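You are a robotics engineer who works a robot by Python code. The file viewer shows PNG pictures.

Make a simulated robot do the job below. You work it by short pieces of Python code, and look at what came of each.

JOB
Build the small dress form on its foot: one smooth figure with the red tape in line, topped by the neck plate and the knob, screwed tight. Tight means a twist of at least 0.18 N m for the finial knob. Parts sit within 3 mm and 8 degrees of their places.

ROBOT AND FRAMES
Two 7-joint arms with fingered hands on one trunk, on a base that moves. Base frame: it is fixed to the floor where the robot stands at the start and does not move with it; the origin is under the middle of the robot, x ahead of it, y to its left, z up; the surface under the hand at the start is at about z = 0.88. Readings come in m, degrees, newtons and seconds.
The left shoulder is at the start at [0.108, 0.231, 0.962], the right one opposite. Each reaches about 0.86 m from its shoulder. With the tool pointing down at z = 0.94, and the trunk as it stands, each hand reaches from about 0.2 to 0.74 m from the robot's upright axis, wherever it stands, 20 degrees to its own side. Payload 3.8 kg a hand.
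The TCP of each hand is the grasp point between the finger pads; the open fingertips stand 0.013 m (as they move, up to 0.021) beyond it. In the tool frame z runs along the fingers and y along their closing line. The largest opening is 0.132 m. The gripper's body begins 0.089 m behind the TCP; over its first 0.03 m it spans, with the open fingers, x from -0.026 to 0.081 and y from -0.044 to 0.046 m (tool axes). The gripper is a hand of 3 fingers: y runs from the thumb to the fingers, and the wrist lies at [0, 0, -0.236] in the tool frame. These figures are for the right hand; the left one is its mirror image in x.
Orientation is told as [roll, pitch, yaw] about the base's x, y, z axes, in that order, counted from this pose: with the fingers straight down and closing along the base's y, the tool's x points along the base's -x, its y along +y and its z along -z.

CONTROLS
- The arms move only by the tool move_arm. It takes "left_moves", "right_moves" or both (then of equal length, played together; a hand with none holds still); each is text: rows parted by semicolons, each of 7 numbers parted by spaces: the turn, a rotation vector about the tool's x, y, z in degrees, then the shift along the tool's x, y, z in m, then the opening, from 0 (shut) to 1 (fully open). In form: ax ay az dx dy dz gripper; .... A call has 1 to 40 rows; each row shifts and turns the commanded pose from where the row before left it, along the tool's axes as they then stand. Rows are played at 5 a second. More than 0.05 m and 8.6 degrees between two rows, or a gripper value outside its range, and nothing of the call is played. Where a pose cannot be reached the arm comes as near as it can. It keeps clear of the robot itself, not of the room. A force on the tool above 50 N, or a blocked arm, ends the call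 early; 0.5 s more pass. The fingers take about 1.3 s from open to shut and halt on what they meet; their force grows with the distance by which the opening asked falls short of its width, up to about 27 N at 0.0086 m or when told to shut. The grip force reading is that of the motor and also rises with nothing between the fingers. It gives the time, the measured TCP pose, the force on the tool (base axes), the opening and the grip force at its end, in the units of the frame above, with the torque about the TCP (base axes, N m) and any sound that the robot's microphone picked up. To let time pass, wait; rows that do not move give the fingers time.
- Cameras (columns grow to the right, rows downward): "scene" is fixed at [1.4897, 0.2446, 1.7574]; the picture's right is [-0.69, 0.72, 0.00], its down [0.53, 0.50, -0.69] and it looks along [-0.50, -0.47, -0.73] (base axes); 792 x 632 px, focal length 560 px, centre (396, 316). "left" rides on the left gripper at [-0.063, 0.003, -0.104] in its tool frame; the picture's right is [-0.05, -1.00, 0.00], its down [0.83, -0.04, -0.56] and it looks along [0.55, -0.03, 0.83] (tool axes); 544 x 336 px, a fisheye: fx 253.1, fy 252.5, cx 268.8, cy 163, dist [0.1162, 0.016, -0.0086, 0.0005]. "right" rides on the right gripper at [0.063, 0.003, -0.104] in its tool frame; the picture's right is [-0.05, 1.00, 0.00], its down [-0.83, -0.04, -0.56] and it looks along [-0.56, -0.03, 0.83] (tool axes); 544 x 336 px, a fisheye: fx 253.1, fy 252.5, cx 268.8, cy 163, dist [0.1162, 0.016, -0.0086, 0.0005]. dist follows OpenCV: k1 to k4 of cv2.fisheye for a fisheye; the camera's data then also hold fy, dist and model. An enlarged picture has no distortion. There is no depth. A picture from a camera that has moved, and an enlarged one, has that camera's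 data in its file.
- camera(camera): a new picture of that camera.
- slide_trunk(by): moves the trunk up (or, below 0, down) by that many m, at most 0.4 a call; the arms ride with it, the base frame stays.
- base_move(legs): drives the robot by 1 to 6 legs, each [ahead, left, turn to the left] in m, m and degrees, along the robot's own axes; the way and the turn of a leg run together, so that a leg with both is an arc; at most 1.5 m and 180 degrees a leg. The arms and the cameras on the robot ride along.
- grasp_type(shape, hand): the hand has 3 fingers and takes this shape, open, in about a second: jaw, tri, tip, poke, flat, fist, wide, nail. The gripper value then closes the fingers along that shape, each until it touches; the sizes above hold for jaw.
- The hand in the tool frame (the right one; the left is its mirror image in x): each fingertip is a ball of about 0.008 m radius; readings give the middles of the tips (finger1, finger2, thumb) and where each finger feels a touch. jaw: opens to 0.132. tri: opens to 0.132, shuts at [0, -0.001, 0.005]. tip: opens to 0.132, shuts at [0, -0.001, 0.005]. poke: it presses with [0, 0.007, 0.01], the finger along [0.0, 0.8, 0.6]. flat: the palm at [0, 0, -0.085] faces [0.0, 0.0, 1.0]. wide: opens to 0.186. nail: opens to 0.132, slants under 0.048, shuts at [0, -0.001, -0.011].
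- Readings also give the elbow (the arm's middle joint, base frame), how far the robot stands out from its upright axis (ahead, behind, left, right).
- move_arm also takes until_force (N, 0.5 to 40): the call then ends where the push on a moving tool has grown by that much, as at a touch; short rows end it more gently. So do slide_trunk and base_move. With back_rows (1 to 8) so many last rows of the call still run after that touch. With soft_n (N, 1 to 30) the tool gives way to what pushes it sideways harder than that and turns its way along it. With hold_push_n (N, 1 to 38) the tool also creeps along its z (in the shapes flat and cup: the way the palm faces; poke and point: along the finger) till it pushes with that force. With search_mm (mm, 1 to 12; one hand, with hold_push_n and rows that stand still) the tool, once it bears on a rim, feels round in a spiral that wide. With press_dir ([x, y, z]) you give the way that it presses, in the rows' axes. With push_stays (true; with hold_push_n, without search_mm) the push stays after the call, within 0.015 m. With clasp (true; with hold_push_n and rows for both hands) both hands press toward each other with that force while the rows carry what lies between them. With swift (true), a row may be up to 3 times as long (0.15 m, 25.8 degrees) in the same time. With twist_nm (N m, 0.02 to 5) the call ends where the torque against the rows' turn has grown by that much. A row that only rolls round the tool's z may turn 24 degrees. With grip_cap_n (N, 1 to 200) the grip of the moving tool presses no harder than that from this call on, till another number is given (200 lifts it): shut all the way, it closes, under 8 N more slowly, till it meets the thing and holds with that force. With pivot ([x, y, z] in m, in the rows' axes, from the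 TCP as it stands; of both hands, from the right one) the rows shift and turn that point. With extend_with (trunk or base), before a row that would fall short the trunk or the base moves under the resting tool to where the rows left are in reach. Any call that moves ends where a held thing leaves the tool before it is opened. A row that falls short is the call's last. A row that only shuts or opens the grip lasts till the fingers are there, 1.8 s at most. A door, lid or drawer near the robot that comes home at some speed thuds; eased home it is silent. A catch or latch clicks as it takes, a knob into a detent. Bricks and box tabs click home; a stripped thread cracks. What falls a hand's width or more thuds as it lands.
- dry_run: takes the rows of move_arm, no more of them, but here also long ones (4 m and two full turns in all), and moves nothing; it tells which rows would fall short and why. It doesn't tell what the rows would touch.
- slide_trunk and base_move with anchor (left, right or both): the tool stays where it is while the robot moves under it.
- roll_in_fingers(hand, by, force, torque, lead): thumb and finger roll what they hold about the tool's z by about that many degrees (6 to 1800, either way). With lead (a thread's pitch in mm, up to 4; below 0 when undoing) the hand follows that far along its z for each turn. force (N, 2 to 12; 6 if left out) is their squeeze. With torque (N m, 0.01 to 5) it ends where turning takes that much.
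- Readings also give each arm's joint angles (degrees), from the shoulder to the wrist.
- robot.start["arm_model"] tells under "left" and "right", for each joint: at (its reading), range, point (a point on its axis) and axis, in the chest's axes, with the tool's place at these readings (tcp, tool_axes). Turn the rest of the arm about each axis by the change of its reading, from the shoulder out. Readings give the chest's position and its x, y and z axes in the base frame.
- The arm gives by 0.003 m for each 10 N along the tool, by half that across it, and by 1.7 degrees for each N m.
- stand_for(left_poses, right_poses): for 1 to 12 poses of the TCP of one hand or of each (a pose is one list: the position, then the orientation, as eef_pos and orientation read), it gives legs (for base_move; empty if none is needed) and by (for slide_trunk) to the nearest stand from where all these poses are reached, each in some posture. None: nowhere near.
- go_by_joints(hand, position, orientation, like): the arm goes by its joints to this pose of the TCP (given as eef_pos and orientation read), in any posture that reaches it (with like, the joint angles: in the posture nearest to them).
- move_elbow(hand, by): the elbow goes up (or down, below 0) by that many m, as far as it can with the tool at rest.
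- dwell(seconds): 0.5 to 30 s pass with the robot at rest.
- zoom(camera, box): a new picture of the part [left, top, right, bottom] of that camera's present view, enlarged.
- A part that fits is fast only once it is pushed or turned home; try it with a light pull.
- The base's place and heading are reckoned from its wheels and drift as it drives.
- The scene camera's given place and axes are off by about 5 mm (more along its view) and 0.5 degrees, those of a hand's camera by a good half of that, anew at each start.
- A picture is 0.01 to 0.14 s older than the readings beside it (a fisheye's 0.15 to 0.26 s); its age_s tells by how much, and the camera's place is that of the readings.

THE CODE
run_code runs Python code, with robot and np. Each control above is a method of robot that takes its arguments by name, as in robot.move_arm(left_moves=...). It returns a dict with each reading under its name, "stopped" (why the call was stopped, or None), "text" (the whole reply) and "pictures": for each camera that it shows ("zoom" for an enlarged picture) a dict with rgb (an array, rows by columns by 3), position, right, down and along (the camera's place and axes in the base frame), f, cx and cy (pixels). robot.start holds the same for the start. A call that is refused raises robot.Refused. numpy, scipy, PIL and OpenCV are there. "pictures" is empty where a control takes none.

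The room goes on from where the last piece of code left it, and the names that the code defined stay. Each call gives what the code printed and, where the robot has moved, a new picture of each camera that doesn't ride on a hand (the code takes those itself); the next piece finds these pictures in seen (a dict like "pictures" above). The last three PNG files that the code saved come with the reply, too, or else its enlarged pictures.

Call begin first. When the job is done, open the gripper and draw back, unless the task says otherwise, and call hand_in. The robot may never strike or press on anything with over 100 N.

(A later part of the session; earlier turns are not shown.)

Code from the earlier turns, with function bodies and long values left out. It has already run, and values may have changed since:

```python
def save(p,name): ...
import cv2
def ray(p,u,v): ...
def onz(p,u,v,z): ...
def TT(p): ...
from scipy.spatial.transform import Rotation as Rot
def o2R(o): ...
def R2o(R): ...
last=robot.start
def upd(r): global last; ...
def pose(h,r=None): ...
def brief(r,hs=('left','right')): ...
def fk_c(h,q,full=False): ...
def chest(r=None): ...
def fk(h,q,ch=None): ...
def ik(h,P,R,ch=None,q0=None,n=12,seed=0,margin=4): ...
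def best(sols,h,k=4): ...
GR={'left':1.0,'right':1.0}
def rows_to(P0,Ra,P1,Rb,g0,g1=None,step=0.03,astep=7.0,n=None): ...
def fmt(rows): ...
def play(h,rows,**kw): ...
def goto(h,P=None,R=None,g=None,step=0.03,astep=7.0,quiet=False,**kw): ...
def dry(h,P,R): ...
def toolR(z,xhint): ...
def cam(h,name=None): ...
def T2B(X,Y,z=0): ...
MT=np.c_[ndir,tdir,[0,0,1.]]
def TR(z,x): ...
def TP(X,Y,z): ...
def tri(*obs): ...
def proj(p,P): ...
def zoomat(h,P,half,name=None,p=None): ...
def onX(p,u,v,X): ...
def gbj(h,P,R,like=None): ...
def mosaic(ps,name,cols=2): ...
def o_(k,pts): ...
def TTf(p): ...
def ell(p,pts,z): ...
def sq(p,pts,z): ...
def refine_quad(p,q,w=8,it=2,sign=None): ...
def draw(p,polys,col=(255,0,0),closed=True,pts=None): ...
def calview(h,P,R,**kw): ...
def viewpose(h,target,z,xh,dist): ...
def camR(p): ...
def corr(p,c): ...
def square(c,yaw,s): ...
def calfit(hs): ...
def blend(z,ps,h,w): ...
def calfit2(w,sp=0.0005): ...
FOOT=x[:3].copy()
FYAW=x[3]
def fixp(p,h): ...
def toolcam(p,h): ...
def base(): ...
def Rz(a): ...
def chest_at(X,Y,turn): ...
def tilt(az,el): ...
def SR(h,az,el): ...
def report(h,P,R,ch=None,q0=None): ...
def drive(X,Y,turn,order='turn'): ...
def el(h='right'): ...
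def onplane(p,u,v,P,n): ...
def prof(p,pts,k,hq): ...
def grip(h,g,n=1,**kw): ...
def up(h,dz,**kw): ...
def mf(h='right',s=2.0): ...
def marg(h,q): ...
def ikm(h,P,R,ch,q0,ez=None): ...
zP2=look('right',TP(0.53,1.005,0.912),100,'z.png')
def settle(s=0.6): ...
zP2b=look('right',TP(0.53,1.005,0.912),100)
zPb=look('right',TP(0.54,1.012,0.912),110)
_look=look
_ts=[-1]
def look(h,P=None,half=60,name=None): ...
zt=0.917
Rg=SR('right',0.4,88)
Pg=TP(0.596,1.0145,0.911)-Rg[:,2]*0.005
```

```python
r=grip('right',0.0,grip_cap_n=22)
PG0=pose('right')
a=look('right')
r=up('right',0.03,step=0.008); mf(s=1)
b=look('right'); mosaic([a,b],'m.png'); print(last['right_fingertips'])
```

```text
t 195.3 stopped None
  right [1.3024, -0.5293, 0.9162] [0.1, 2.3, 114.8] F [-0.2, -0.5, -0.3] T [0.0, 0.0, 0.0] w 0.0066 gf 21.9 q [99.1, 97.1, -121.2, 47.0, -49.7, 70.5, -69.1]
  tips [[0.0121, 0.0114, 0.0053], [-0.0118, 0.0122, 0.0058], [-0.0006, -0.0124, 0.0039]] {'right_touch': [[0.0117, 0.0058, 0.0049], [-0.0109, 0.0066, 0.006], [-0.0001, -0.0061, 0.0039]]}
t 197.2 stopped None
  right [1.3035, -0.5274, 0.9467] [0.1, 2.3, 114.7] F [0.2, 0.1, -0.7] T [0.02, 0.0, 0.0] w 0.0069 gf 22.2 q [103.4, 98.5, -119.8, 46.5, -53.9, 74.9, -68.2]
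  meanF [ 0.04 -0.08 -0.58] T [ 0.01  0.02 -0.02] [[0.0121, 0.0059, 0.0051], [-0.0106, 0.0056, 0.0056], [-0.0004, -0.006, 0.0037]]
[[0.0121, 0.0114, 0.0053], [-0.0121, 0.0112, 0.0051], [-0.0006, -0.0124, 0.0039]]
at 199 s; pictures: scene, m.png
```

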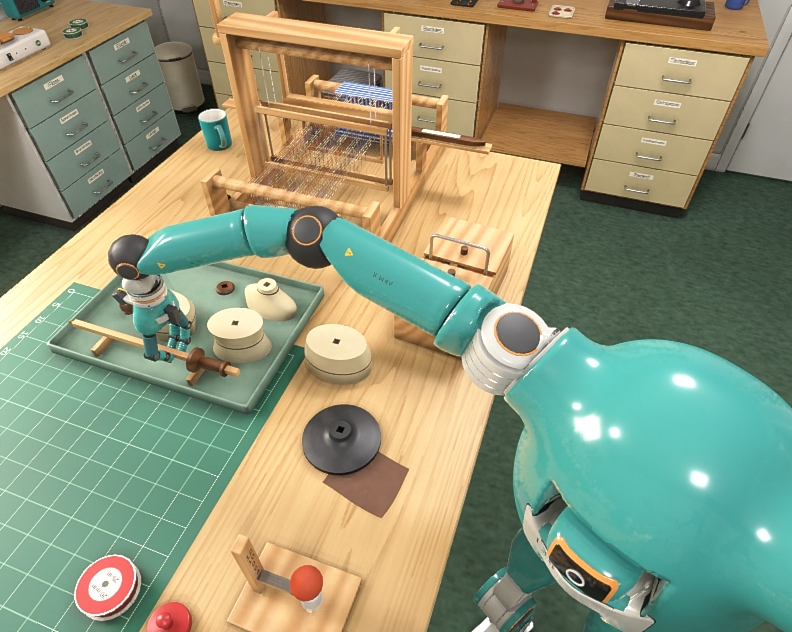

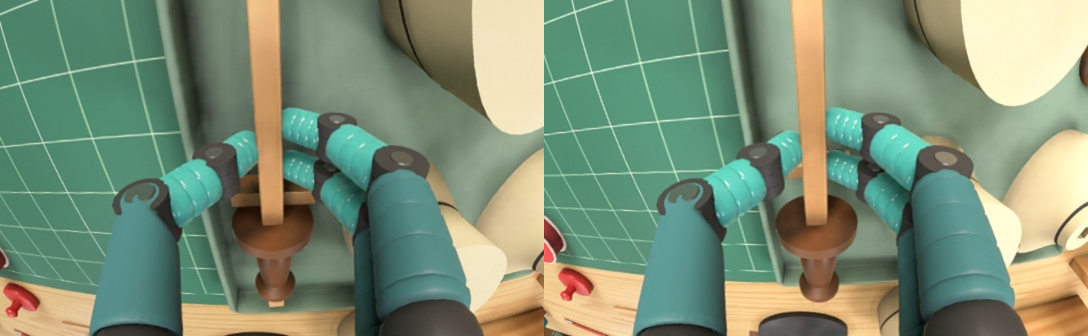

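```python
r=up('right',0.12,quiet=True)
r=goto('right',TP(0.42,1.2,1.2),SR('right',25,60),quiet=True); el()
print(dry('right',TP(0.16,1.47,1.22),SR('right',61,45)))
r=goto('right',TP(0.16,1.47,1.22),SR('right',61,45)); el()
r=drive(-0.32,0.9,0,order='move'); brief(r); el(); el('left')
```

```text
elbow [0.279 0.88  1.278] tcp [0.4204 1.1981 1.2005]
every row is in reach
right fingertips at the last pose, as now bent (base frame): [[1.548, 0.045, 1.225], [1.531, 0.046, 1.208], [1.54, 0.069, 1.217]]
t 205.8 stopped None
  right [1.5351, 0.0574, 1.2208] [0.1, 45.2, 175.9] F [-0.5, 0.4, -1.1] T [0.0, -0.01, 0.01] w 0.0069 gf 21.6 q [137.8, 69.6, -86.2, 108.8, -96.9, 78.2, -19.2]
  elbow [0.248 1.078 1.343] tcp [0.1589 1.4686 1.2208]
base [-0.322  0.895  0.   ] -0.8 None None
t 210.1 stopped None
  left [1.2365, 0.0003, 1.1989] [0.0, -40.0, -67.5] F [-0.3, 0.6, -0.8] T [0.0, 0.04, 0.0] w 0.132 gf 0.1 q [132.0, 105.5, -70.4, 134.5, -80.9, 85.6, -30.4]
  right [0.9074, -0.312, 1.2197] [0.1, 45.2, 114.4] F [-0.1, 0.2, -1.2] T [-0.02, 0.01, -0.02] w 0.0069 gf 21.8 q [137.7, 69.7, -86.2, 108.8, -96.9, 78.2, -19.2]
  elbow [-0.065  0.481  1.346] tcp [0.2358 0.7444 1.2197]
  elbow [-0.202  1.421  1.28 ] tcp [0.0874 1.1731 1.1989]
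at 210 s; pictures: scene
```

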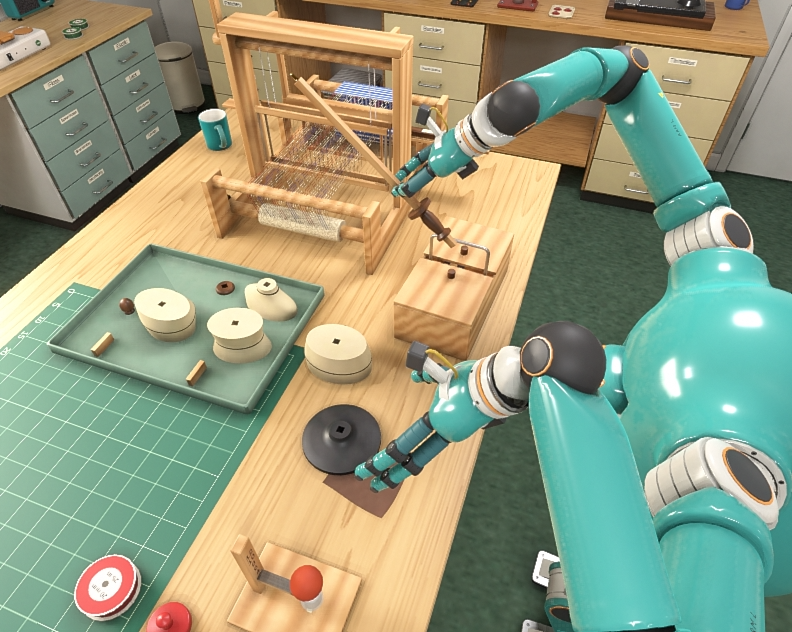

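```python
def findsq(h,C,yaw,s,half=40,w=26):
    z=look(h,C,half); Q=square(C,yaw,s); q0=proj(z,Q)
    im=cv2.cvtColor(np.asarray(z['rgb']).astype(np.uint8),cv2.COLOR_RGB2BGR)[...,0].astype(np.float32)
    c=q0.mean(0); k=int(np.abs(q0-c).max()*1.6)+2; T=np.zeros((2*k+1,2*k+1),np.float32)
    cv2.fillConvexPoly(T,np.int32((q0-c)*1.45+k),1.0); M=T.copy(); cv2.fillConvexPoly(T,np.int32(q0-c+k),-1.0)
    T[T>0]/=(T>0).sum(); T[T<0]/=(T<0).sum()
    sc=cv2.filter2D(np.log(im+10),-1,T); v,u=np.unravel_index(np.argmax(sc),sc.shape)
    q=refine_quad(z,q0-c+[u,v],w=5,it=2,sign=1); return z,q
obs=[]
for P,R in [(TP(0.24,1.07,1.03),SR('left',-10,55)),(TP(0.22,1.13,1.06),SR('left',-60,35))]:
    goto('left',P,R,quiet=True); z,q=findsq('left',FOOT,FYAW,0.0124); obs.append((z,q)); print(sq(z,q,0.9121)); el('left')
mosaic([draw(z,[q]) for z,q in obs],'m.png')
```

```text
(array([0.2398, 1.0465]), array([12.4, 12.4, 12.5, 12.5]), -0.5)
  elbow [-0.04   1.352  1.247] tcp [0.2392 1.0681 1.0293]
(array([0.2404, 1.0455]), array([12.4, 12.4, 12.4, 12.4]), -0.3)
  elbow [-0.146  1.428  1.226] tcp [0.2209 1.1296 1.0603]
at 216 s; pictures: scene, m.png
```

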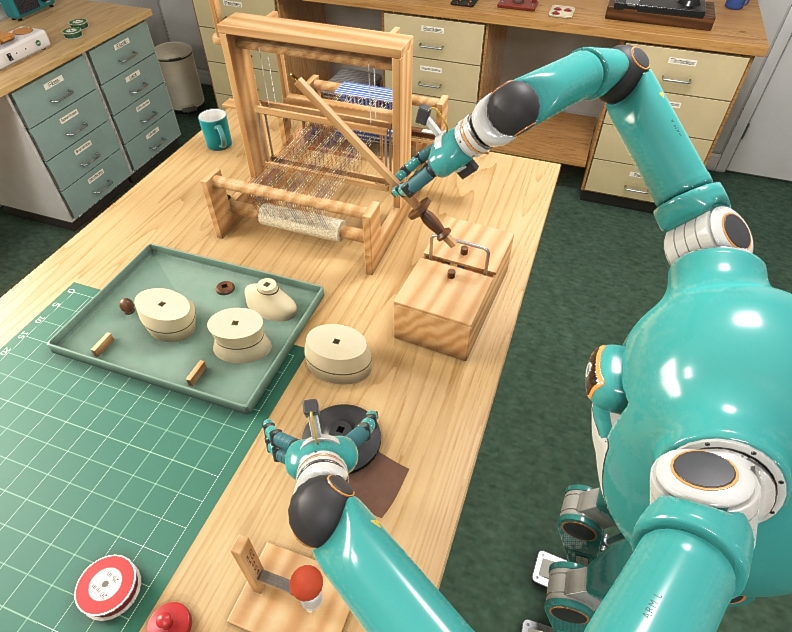

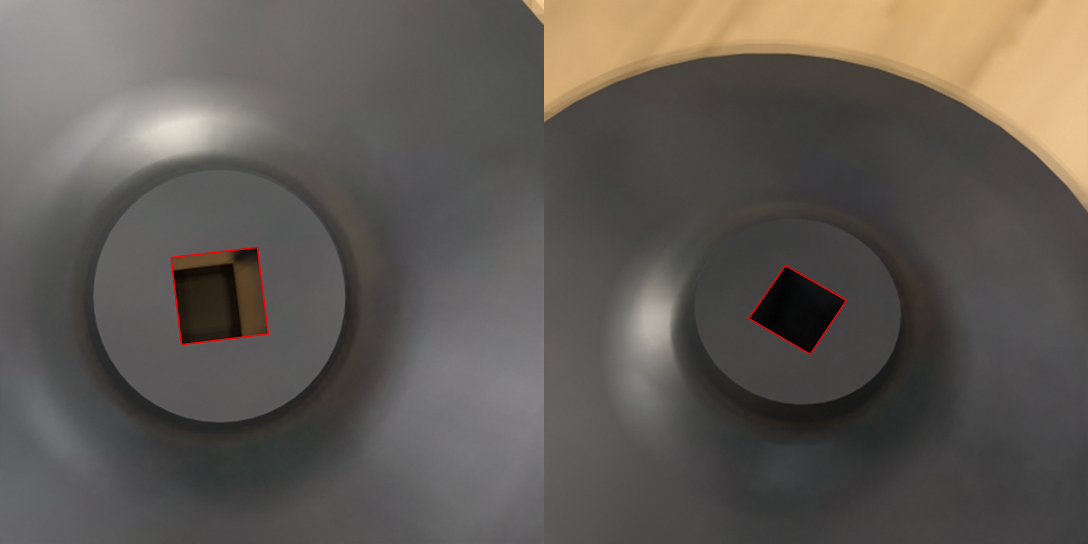

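```python
FOOT=TP(0.2401,1.046,0.9121);FYAW=-0.4
r=goto('left',TP(0.22,1.17,1.13),SR('left',-70,30),quiet=True)
r=goto('left',TP(0.23,1.2,1.11),SR('left',-80,15)); el('left')
# pole pose in the tool frame, from the grasp
Pp,Rp=PG0
TEN=Rp.T@(TP(0.4542,1.0135,0.911)-Pp); a=np.radians(0.4)
PR=Rp.T@MT@np.c_[[0,0,-1],[-np.sin(a),np.cos(a),0],[np.cos(a),np.sin(a),0]]
print(TEN,PR.round(3),np.linalg.det(PR))
def polepose(Pten,yaw):
    R=MT@Rz(yaw)@PR.T; return Pten-R@TEN,R
P,R=polepose(FOOT+[0,0,0.04],FYAW); print(TT(P),(MT.T@R).round(3))
P1=TP(0.26,0.95,1.17);R1=SR('right',0,20)
print(dry('right',P1,R1)); r=goto('right',P1,R1); el()
print(dry('right',P,R))
```

```text
t 219.3 stopped None
  left [1.3204, -0.1166, 1.1115] [-0.5, -75.0, -144.7] F [-0.6, -0.2, 0.5] T [-0.03, 0.0, 0.0] w 0.132 gf 0.1 q [68.0, 84.4, -44.9, 71.1, -15.7, 76.6, -173.0]
  elbow [-0.108  1.418  1.157] tcp [0.2286 1.2012 1.1115]
[-0.1428016  -0.00024248 -0.00053174] [[-0.04  -0.     0.999]
 [-0.002 -1.    -0.   ]
 [ 0.999 -0.002  0.04 ]] 0.9999999999999997
[0.235 1.046 1.095] [[-0.04  -0.009  0.999]
 [-0.    -1.    -0.009]
 [ 0.999 -0.     0.04 ]]
every row is in reach
right fingertips at the last pose, as now bent (base frame): [[1.098, -0.262, 1.18], [1.095, -0.256, 1.157], [1.117, -0.248, 1.169]]
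t 221.4 stopped None
  right [1.1051, -0.2489, 1.17] [0.2, 70.2, 114.6] F [0.9, 0.2, 0.1] T [-0.02, -0.02, 0.0] w 0.0068 gf 21.5 q [136.2, 34.0, -93.9, 104.2, -132.4, 83.9, 17.4]
  elbow [0.011 0.666 1.332] tcp [0.26   0.9505 1.17  ]
every row is in reach
right fingertips at the last pose, as now bent (base frame): [[1.173, -0.195, 1.108], [1.174, -0.198, 1.084], [1.194, -0.186, 1.096]]
at 221 s; pictures: scene
```

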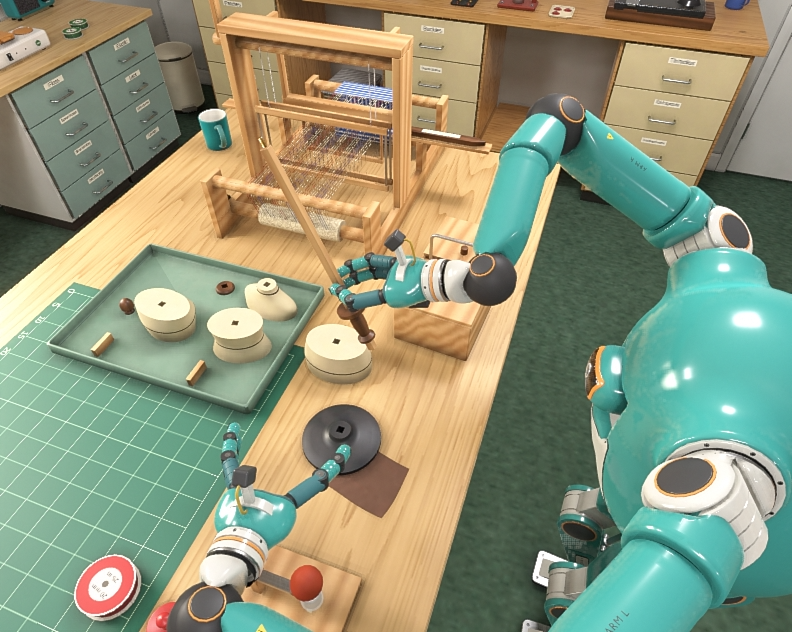

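```python
r=goto('right',P,R,step=0.02,astep=5); el()
pl=look('left',name='l.png')
zl=look('left',FOOT+[0,0,0.03],45)
pr=look('right')
zr=look('right',FOOT+[0,0,0.03],50)
def polemodel(Pten,Rw):
    s=0.0058; L=[]
    for z0 in (0,0.0245,0.0955,0.378):
        L.append([Pten+Rw@[i*s,j*s,z0] for i,j in [(1,1),(1,-1),(-1,-1),(-1,1)]])
    return np.array(L)
def polenow():
    P,R=pose('right'); return P+R@TEN,R@PR
M=polemodel(*polenow())
mosaic([draw(z,[proj(z,m) for m in M]+[proj(z,square(FOOT,FYAW,.0124))]) for z in (zl,zr)],'m.png')
mosaic([draw(z,[proj(z,m) for m in M]+[proj(z,square(FOOT,FYAW,.0124))]) for z in (pl,pr)],'l.png')
```

```text
t 223.2 stopped None
  right [1.1805, -0.187, 1.0923] [-175.8, 87.8, -61.7] F [-0.4, 1.1, -1.2] T [-0.07, -0.02, 0.05] w 0.0069 gf 21.9 q [135.8, 3.3, -113.3, 90.2, -146.4, 95.0, 43.7]
  elbow [-0.009  0.819  1.277] tcp [0.2348 1.0447 1.0923]
at 224 s; pictures: scene, m.png, l.png
```

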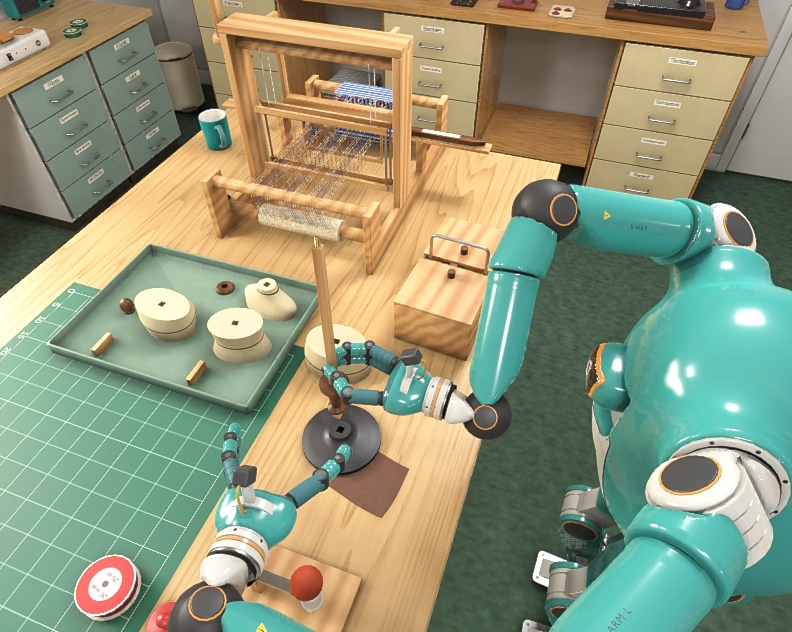

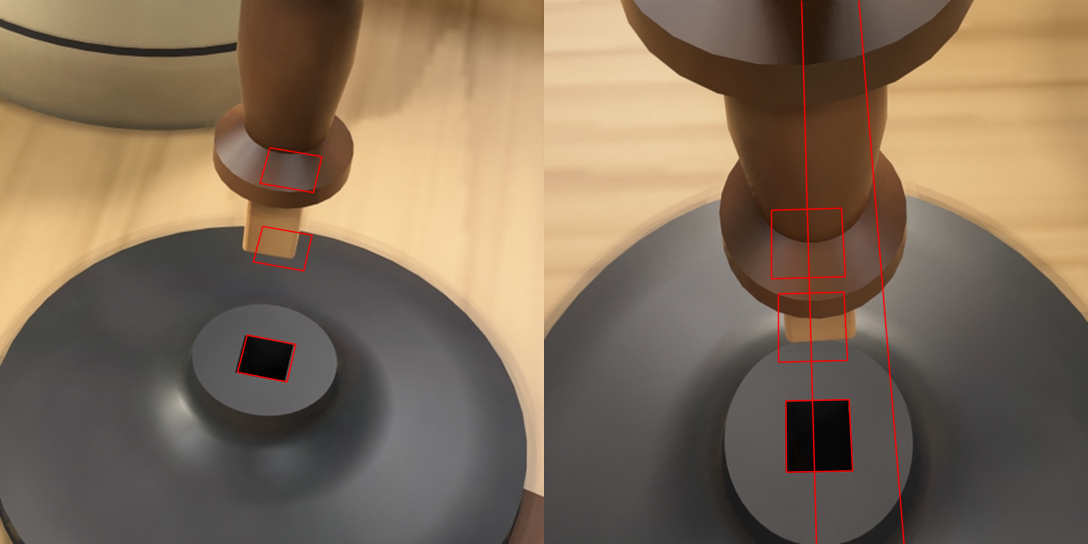

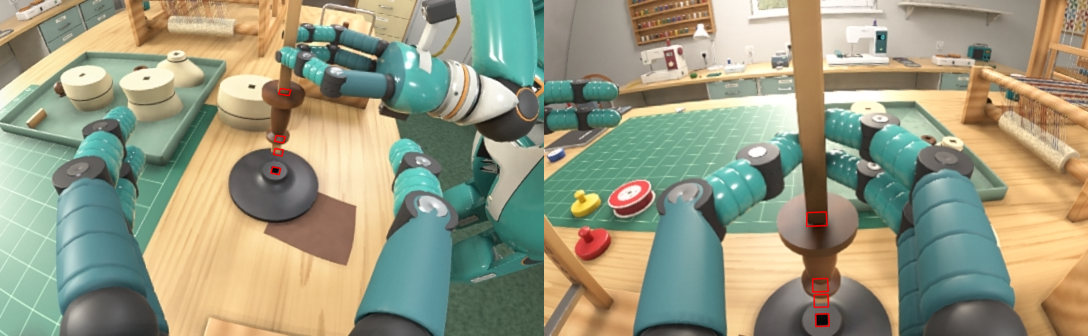

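```python
def shiftcam(z,q,Qw):
    d=(q-proj(z,Qw)).mean(0); w=dict(z); w['cx']=z['cx']+d[0]; w['cy']=z['cy']+d[1]; return w,d
Qw=square(FOOT,FYAW,.0124)
zl2,d1=shiftcam(zl,refine_quad(zl,proj(zl,Qw),w=6,sign=1),Qw); zr2,d2=shiftcam(zr,refine_quad(zr,proj(zr,Qw),w=6,sign=1),Qw); print(d1,d2)
x,e=tri((zl2,296,259),(zr2,785-544,342)); print(TTf(x).round(4),e)
a=TTf(onz(zl2,243,250,x[2]));b=TTf(onz(zr2,856-544,339,x[2]));c=TTf(x);print(a.round(4),b.round(4),np.degrees(np.arctan2((a-c)[1],(a-c)[0])),np.degrees(np.arctan2((b-c)[0],-(b-c)[1])))
print('model',TTf(polenow()[0]).round(4))
z1=look('left',FOOT+[0,0,0.042],22); z2=look('right',FOOT+[0,0,0.042],25); mosaic([z1,z2],'m.png')
```

```text
[-2.15201611 -0.12129296] [-0.22212367  0.27537502]
[0.2352 1.0507 0.9542] [0.0003, 0.0003]
[0.2471 1.051  0.9542] [0.2356 1.0386 0.9542] 1.7827278191918026 1.9675707853566329
model [0.2392 1.046  0.9519]
at 224 s; pictures: m.png
```

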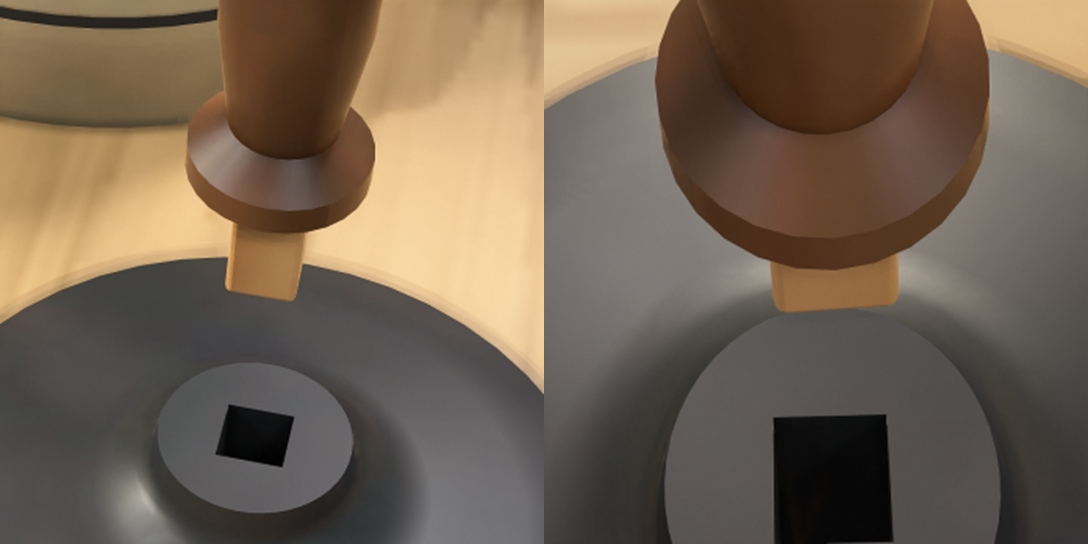

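```python
Pt,Rw=polenow(); G=Pt+Rw[:,2]*0.142; Pn=TP(0.2413,1.0448,0.9535)
ax=(G-Pn)/np.linalg.norm(G-Pn); xh=MT@Rz(FYAW+1.8)@[1,0,0]; Rn=toolR(ax,xh)
P,R=pose('right'); TEN=R.T@(Pn-P); PR=R.T@Rn; print(TEN,(MT.T@Rn).round(3))
P,R=polepose(FOOT+[0,0,0.006],FYAW)
r=goto('right',P,R,step=0.008,until_force=3); settle(); el()
z1=look('left',FOOT+[0,0,0.005],22); z2=look('right',FOOT+[0,0,0.005],22); print(TTf(polenow()[0]).round(4)); M=polemodel(*polenow())
mosaic([cv2.resize(draw(z,[]),None,fx=1.4,fy=1.4,interpolation=cv2.INTER_CUBIC) for z in (z1,z2)],'m.png')
```

```text
[-0.14124228  0.000993    0.00162906] [[ 1.    -0.024 -0.01 ]
 [ 0.025  1.     0.009]
 [ 0.009 -0.009  1.   ]]
t 225.7 stopped None
  right [1.1825, -0.1865, 1.0599] [-168.2, 88.1, -56.3] F [-0.6, 0.0, -1.2] T [0.0, 0.0, 0.01] w 0.0064 gf 22.4 q [137.5, -0.9, -117.1, 87.6, -142.1, 95.2, 47.6]
  elbow [-0.014  0.838  1.26 ] tcp [0.2353 1.0465 1.0599]
[0.2416 1.0462 0.9189]
at 227 s; pictures: scene, m.png
```

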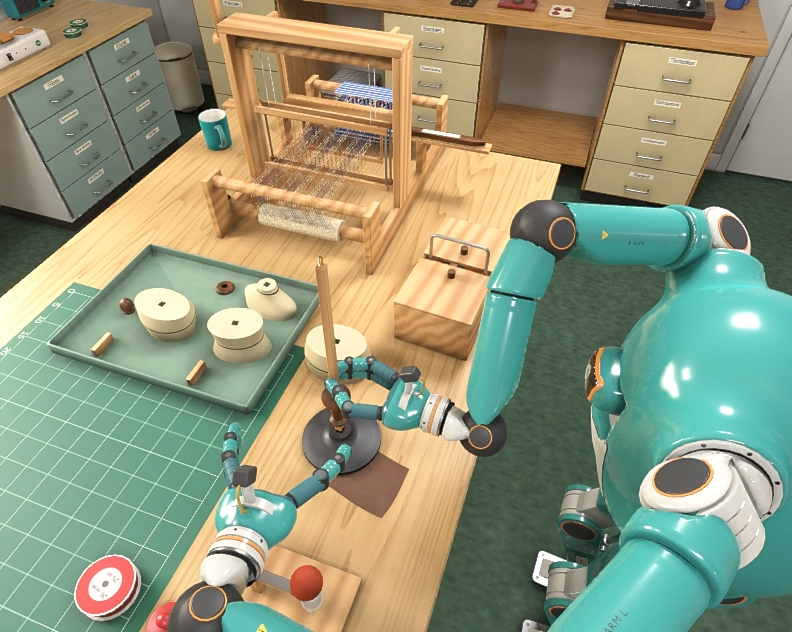

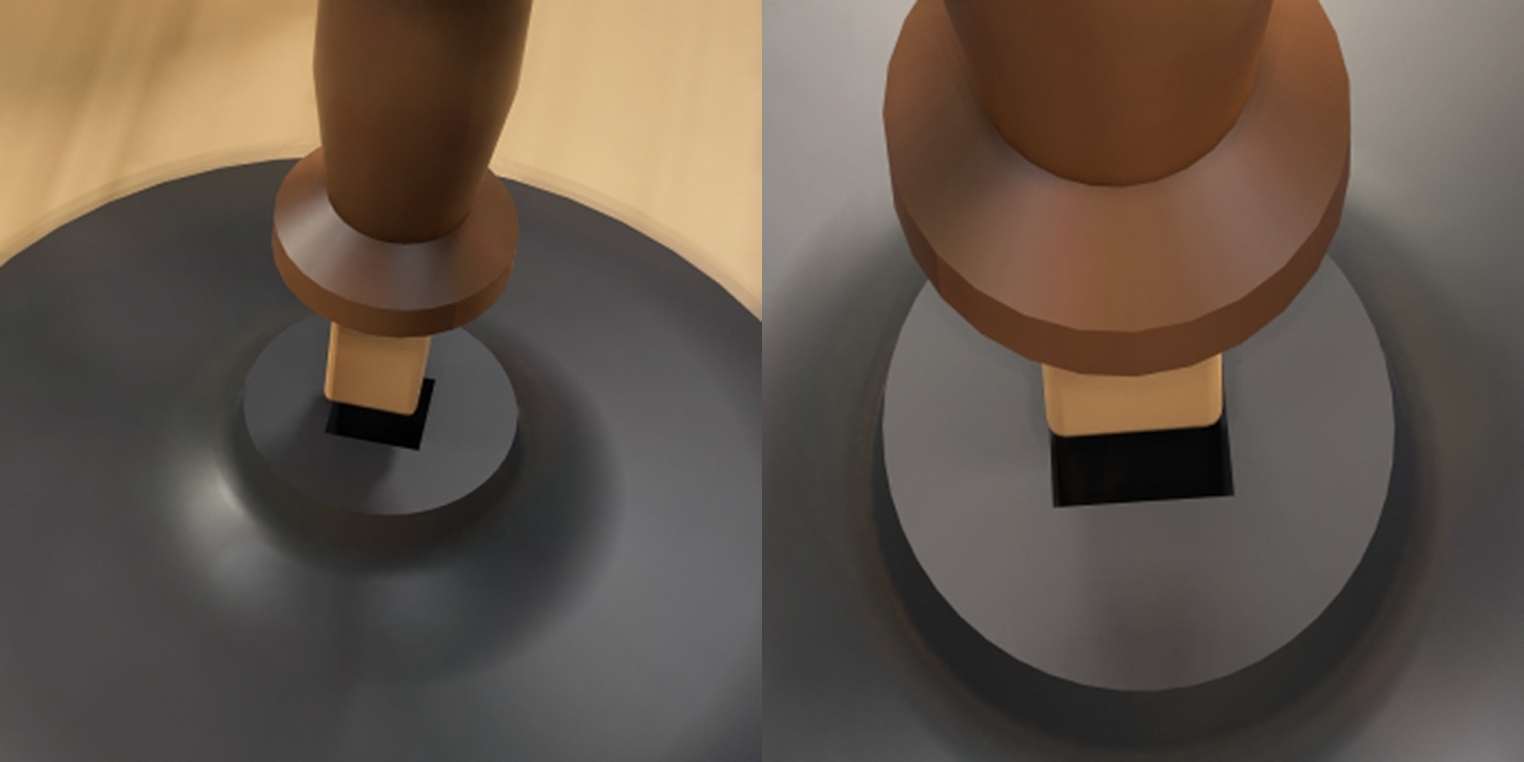

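```python
def nudge(h,d=(0,0,0),rot=(0,0,0),about=None,step=0.01,astep=4,n=None,quiet=True,**kw):
    P,R=pose(h); dR=Rot.from_rotvec(MT@np.radians(rot)).as_matrix(); c=P if about is None else about
    P1=c+dR@(P-c)+MT@np.array(d,float)
    r=play(h,rows_to(P,R,P1,dR@R,GR[h],step=step,astep=astep,n=n),**kw)
    if not quiet or r['stopped']: print('  stopped:',r['stopped'],'F',(MT.T@np.array(r[h+'_wrist_force'])).round(1),'tcp',TTf(pose(h)[0]).round(4),r.get('sound'))
    return r
def px(pts,ox=0,s=1.4): return (np.array(pts,float)-[ox,0]+0.5)/s-0.5
a,_=shiftcam(z1,px([(325,432),(419,450)]),Qw[[0,3]]); b,_=shiftcam(z2,px([(1053,508),(1235,495)],762),Qw[[3,2]])
tl=px([(324,400),(417,416)]);trr=px([(1047,437),(1223,424)],762)
x,e=tri((a,*tl[1]),(b,*trr[0])); p1=TTf(onz(a,*tl[0],x[2])); p2=TTf(onz(b,*trr[1],x[2])); c=(p1+p2)/2; print(TTf(x).round(4),e,p1.round(4),p2.round(4),(c-TTf(FOOT)).round(4))
d=TTf(FOOT)-c
nudge('right',[d[0],d[1],-0.003]); 
z1=look('left',FOOT+[0,0,0.005],22); z2=look('right',FOOT+[0,0,0.005],22); el()
mosaic([cv2.resize(draw(z,[]),None,fx=1.4,fy=1.4,interpolation=cv2.INTER_CUBIC) for z in (z1,z2)],'m.png')
```

```text
[0.2348 1.0524 0.9191] [0.0001, 0.0001] [0.2468 1.0527 0.9191] [0.235  1.0404 0.9191] [0.0008 0.0005 0.007 ]
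  elbow [-0.011  0.842  1.259] tcp [0.2352 1.0433 1.0566]
at 228 s; pictures: scene, m.png
```

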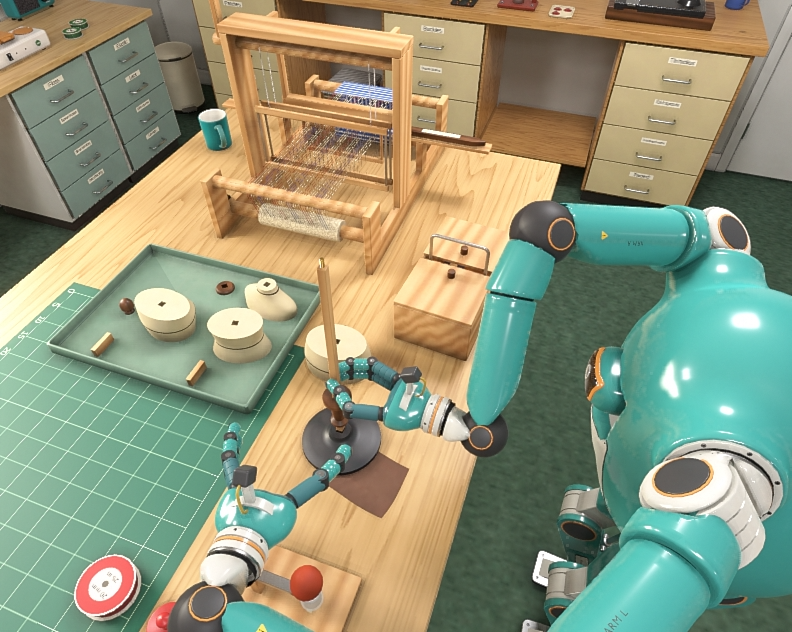

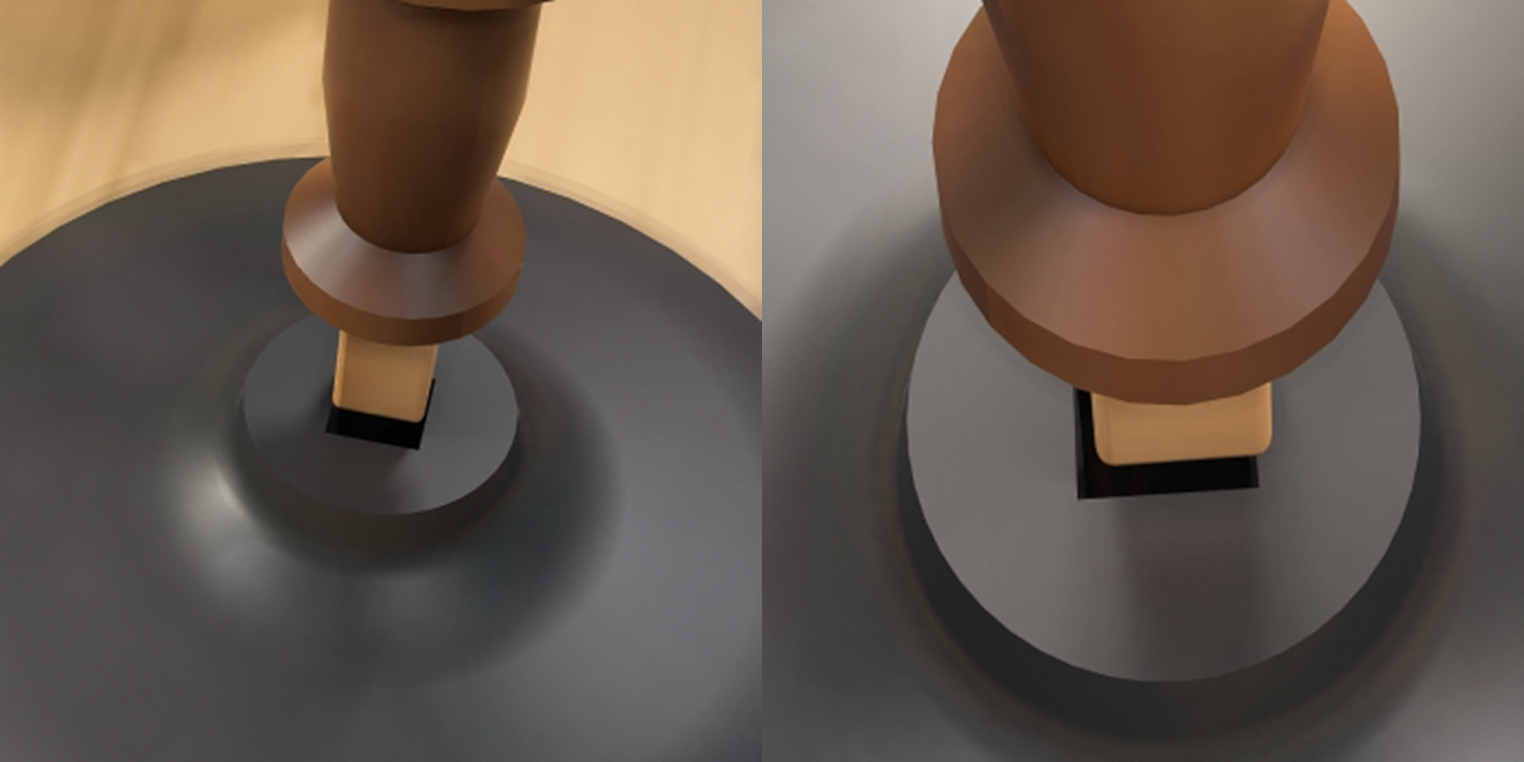

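```python
def two(P,half=22,s=1.4,name='m.png'):
    z1=look('left',P,half); z2=look('right',P,half); el()
    mosaic([cv2.resize(draw(z,[]),None,fx=s,fy=s,interpolation=cv2.INTER_CUBIC) for z in (z1,z2)],name); return z1,z2
nudge('right',[0.0002,0.0011,-0.001]); z1,z2=two(FOOT+[0,0,0.005])
```

```text
elbow [-0.012  0.84   1.256] tcp [0.2341 1.0445 1.0558]
at 229 s; pictures: scene, m.png
```

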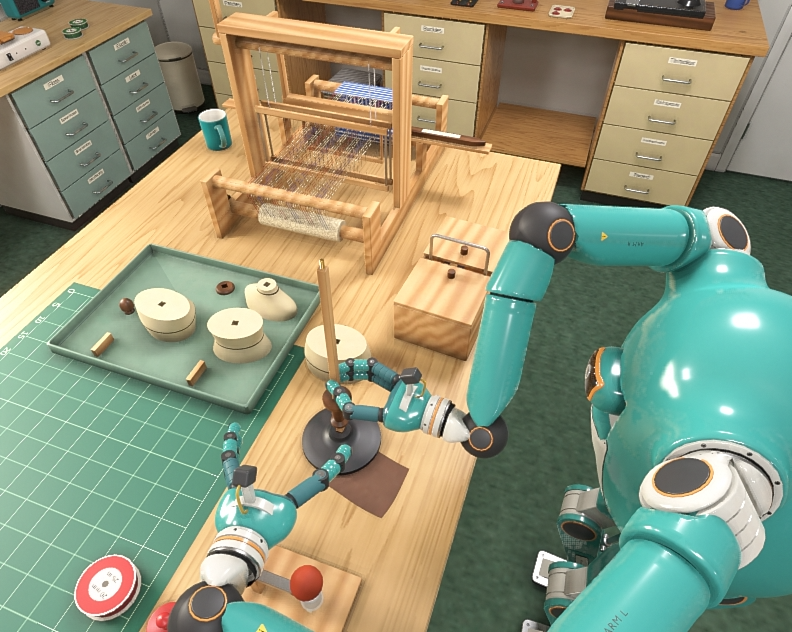

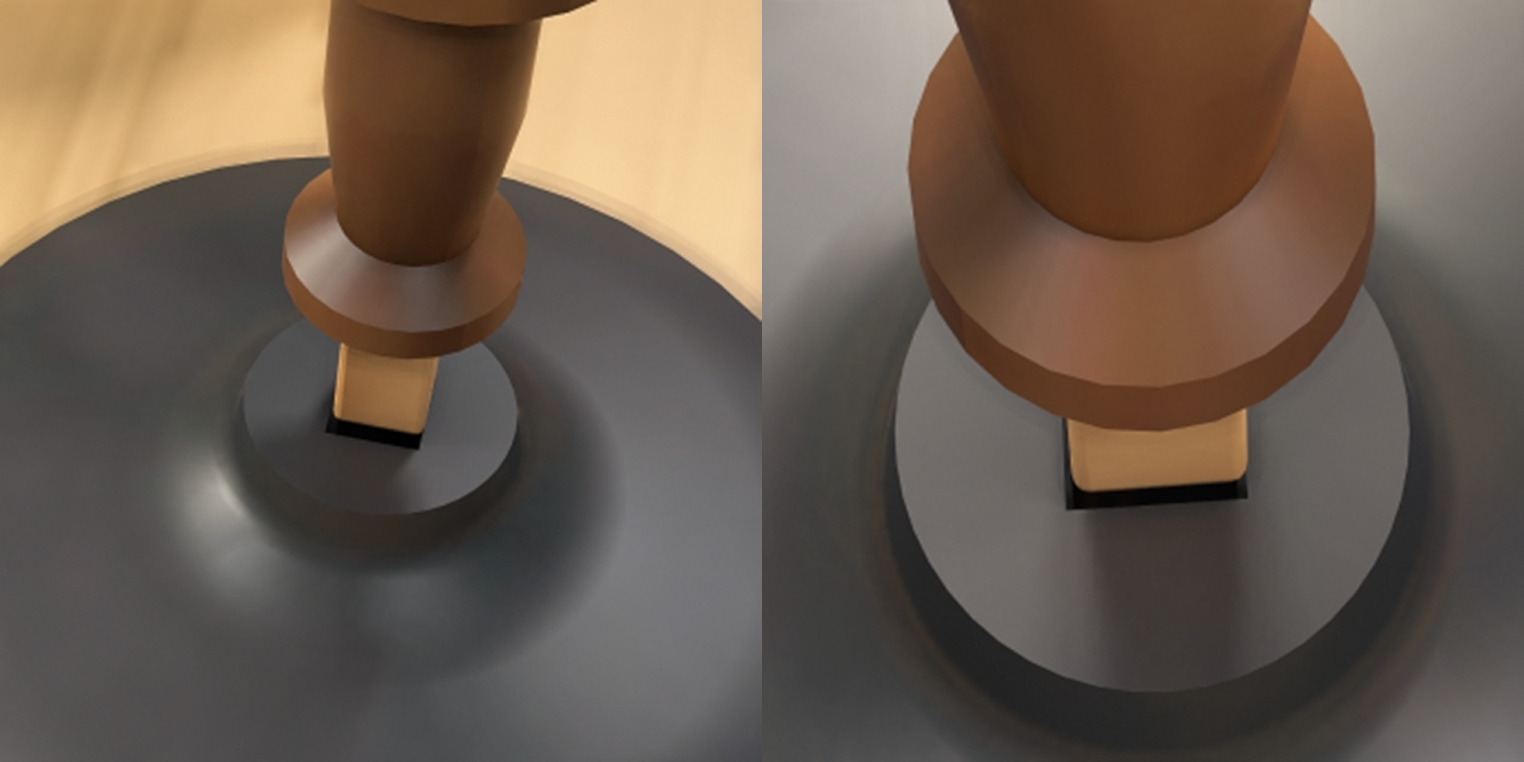

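```python
nudge('right',[0.0005,0.0003,0])
r=nudge('right',[0,0,-0.009],step=0.001,until_force=3,quiet=False); mf(s=1)
z1,z2=two(FOOT+[0,0,0.005])
```

```text
stopped: None F [-0.2  0.1 -1.4] tcp [0.2358 1.0457 1.0468] None
  meanF [-0.28 -0.19 -0.68] T [-0.02 -0.04  0.  ] [[0.0118, 0.0061, 0.0036], [-0.0121, 0.006, 0.0058], [0.0, -0.0067, 0.0044]]
  elbow [-0.012  0.844  1.249] tcp [0.2358 1.0457 1.0466]
at 234 s; pictures: scene, m.png
```

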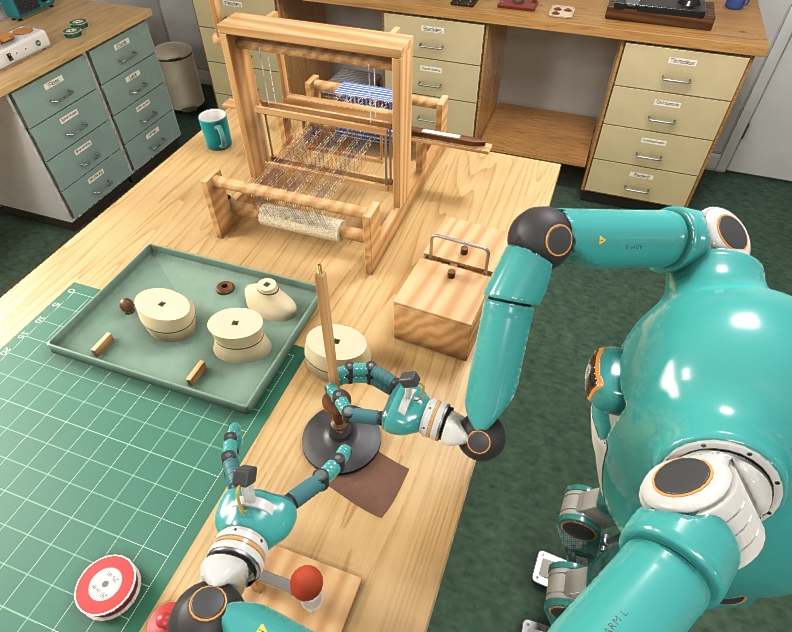

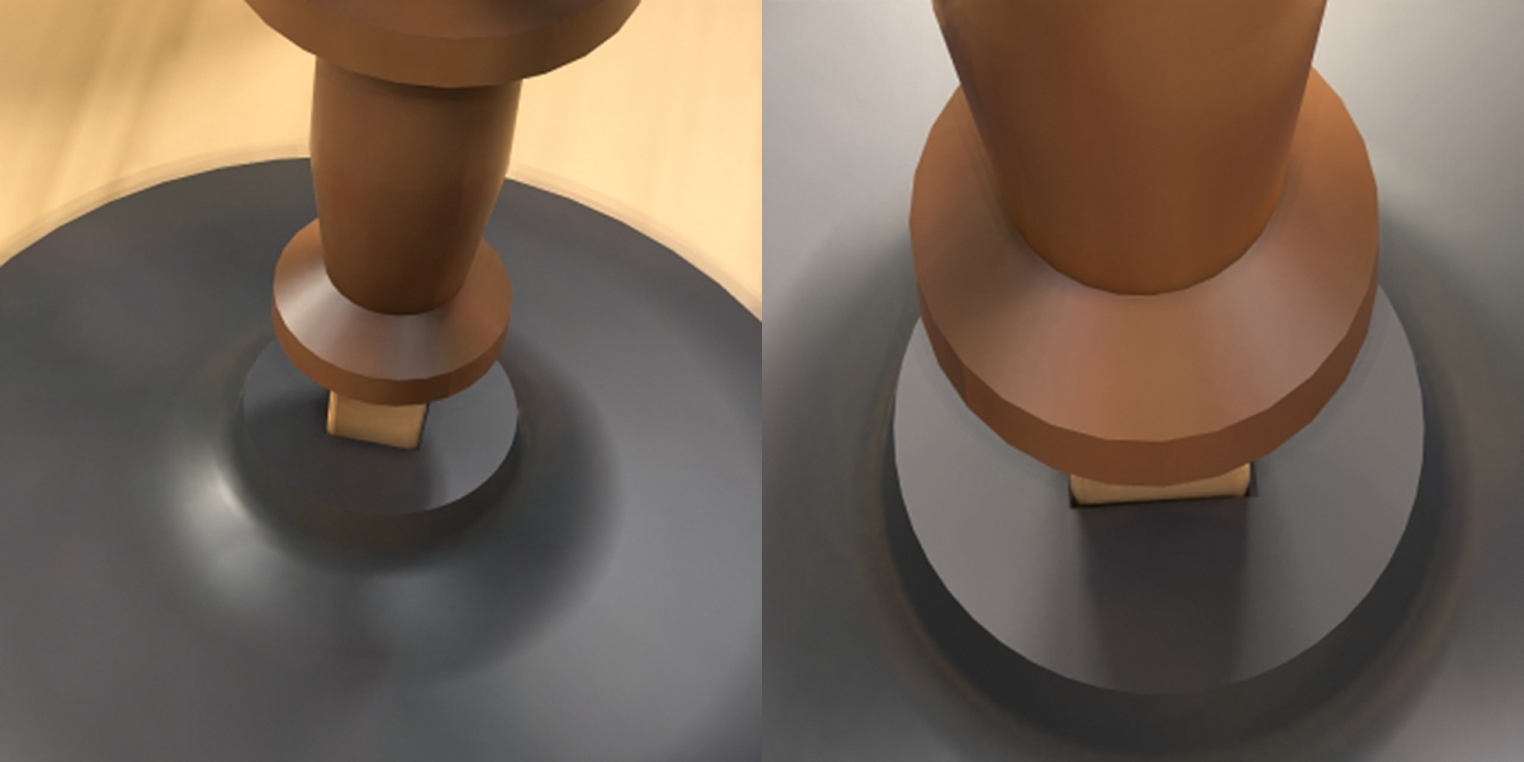

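```python
r=nudge('right',[-0.0006,-0.0003,-0.022],step=0.001,until_force=6,quiet=False); mf(s=1); print(TTf(polenow()[0]).round(4))
z1,z2=two(FOOT+[0,0,0.005])
```

```text
stopped: stopped in row 23 (right hand): the force on the tool changed by as much as was asked; the commanded pose now lies on the row's line, as far along as the tool got F [ 1.7 -0.6  1.6] tcp [0.2353 1.0466 1.0292] None
  meanF [ 2.25 -0.89  1.33] T [-0.04 -0.02  0.  ] [[0.0115, 0.0053, 0.0041], [-0.0122, 0.0058, 0.0061], [-0.0001, -0.0053, 0.004]]
[0.2404 1.047  0.888 ]
  elbow [-0.01   0.846  1.235] tcp [0.2352 1.0467 1.0292]
at 240 s; pictures: scene, m.png
```

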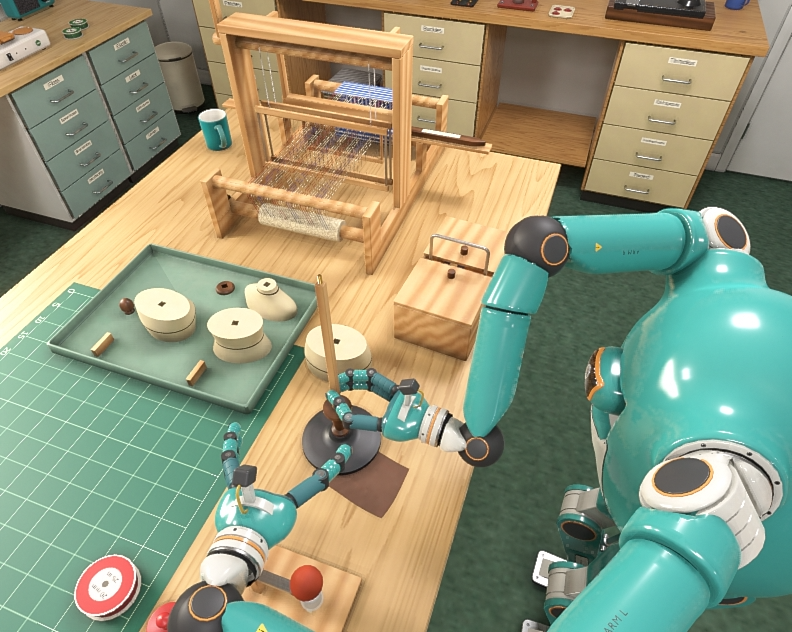

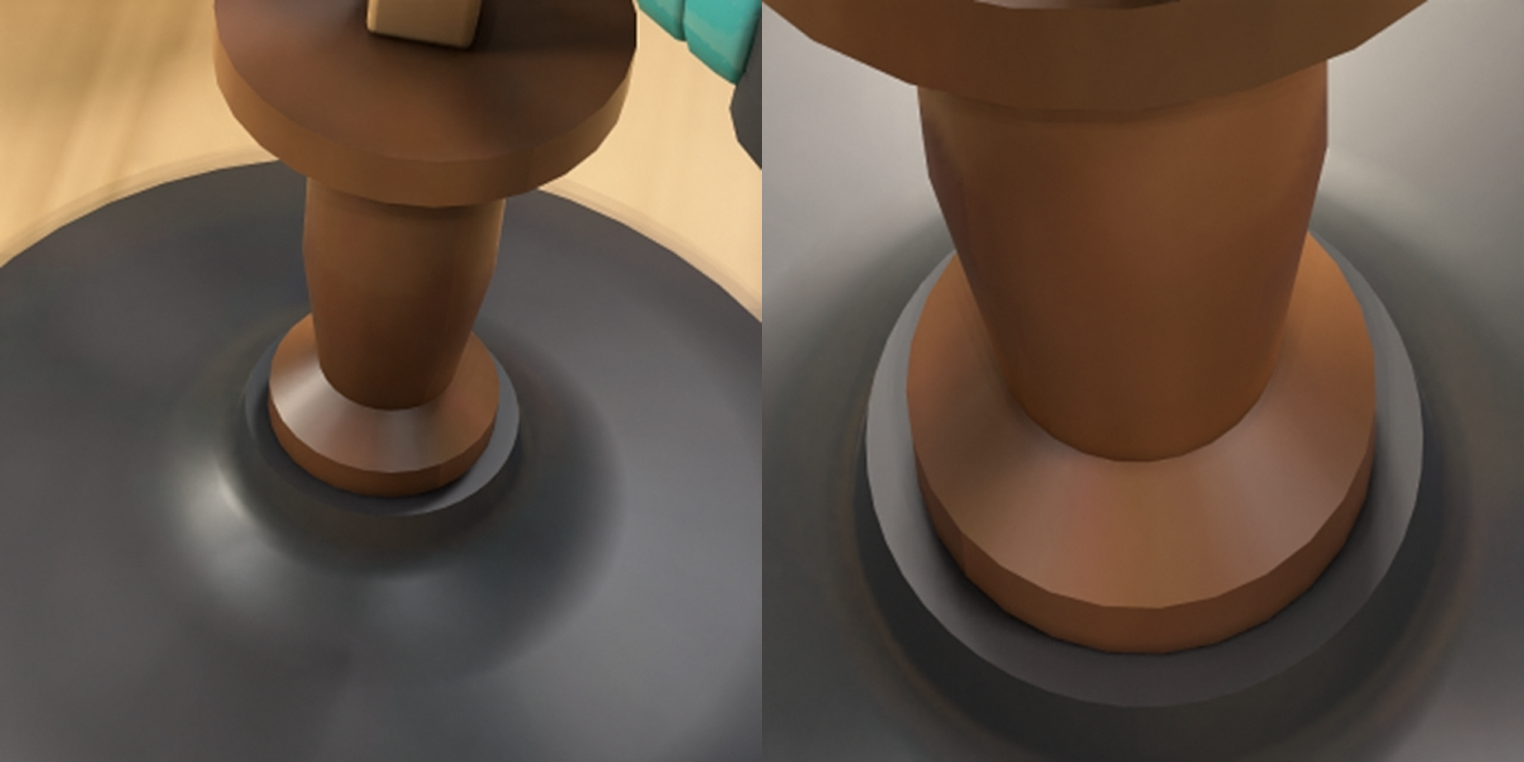

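```python
r=grip('right',0.5)
nudge('right',[-0.05,0,0.01],step=0.015)
print(dry('right',TP(0.17,0.98,1.2),SR('right',0,20)))
r=goto('right',TP(0.17,0.98,1.2),SR('right',0,20),quiet=True)
r=goto('right',TP(0.17,1.04,1.3),SR('right',0,20)); el()
TIP=TP(0.24,1.046,1.27)
r=goto('left',TP(0.23,1.16,1.25),SR('left',-75,10)); el('left')
z1,z2=two(TIP,35)
```

```text
t 242.0 stopped None
  right [1.1817, -0.187, 1.0286] [-156.7, 88.4, -44.8] F [-0.4, 0.5, 0.4] T [0.03, -0.03, -0.01] w 0.0654 gf 0.1 q [134.0, -3.5, -118.9, 85.2, -143.3, 95.7, 49.4]
  tips [[0.0119, 0.04, 0.005], [-0.0125, 0.0412, 0.005], [-0.0002, -0.0412, 0.0041]] {}
every row is in reach
right fingertips at the last pose, as now bent (base frame): [[1.061, -0.179, 1.209], [1.058, -0.172, 1.187], [1.135, -0.14, 1.198]]
t 246.3 stopped None
  right [1.1477, -0.1317, 1.3007] [-0.3, 69.5, 114.1] F [0.0, -0.4, 0.5] T [-0.02, 0.01, 0.02] w 0.0656 gf 0.0 q [154.9, 23.9, -85.0, 89.0, -111.9, 90.4, 8.0]
  elbow [-0.054  0.741  1.401] tcp [0.1709 1.0377 1.3007]
t 248.2 stopped None
  left [1.2833, -0.134, 1.2488] [-1.0, -80.1, -139.7] F [-1.4, -0.2, -0.7] T [-0.02, 0.0, 0.0] w 0.132 gf 0.1 q [75.6, 86.4, -33.8, 78.0, -19.7, 69.1, -152.7]
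  elbow [-0.109  1.416  1.181] tcp [0.2291 1.1602 1.2488]
  elbow [-0.056  0.739  1.404] tcp [0.1705 1.036  1.3017]
at 249 s; pictures: scene, m.png
```

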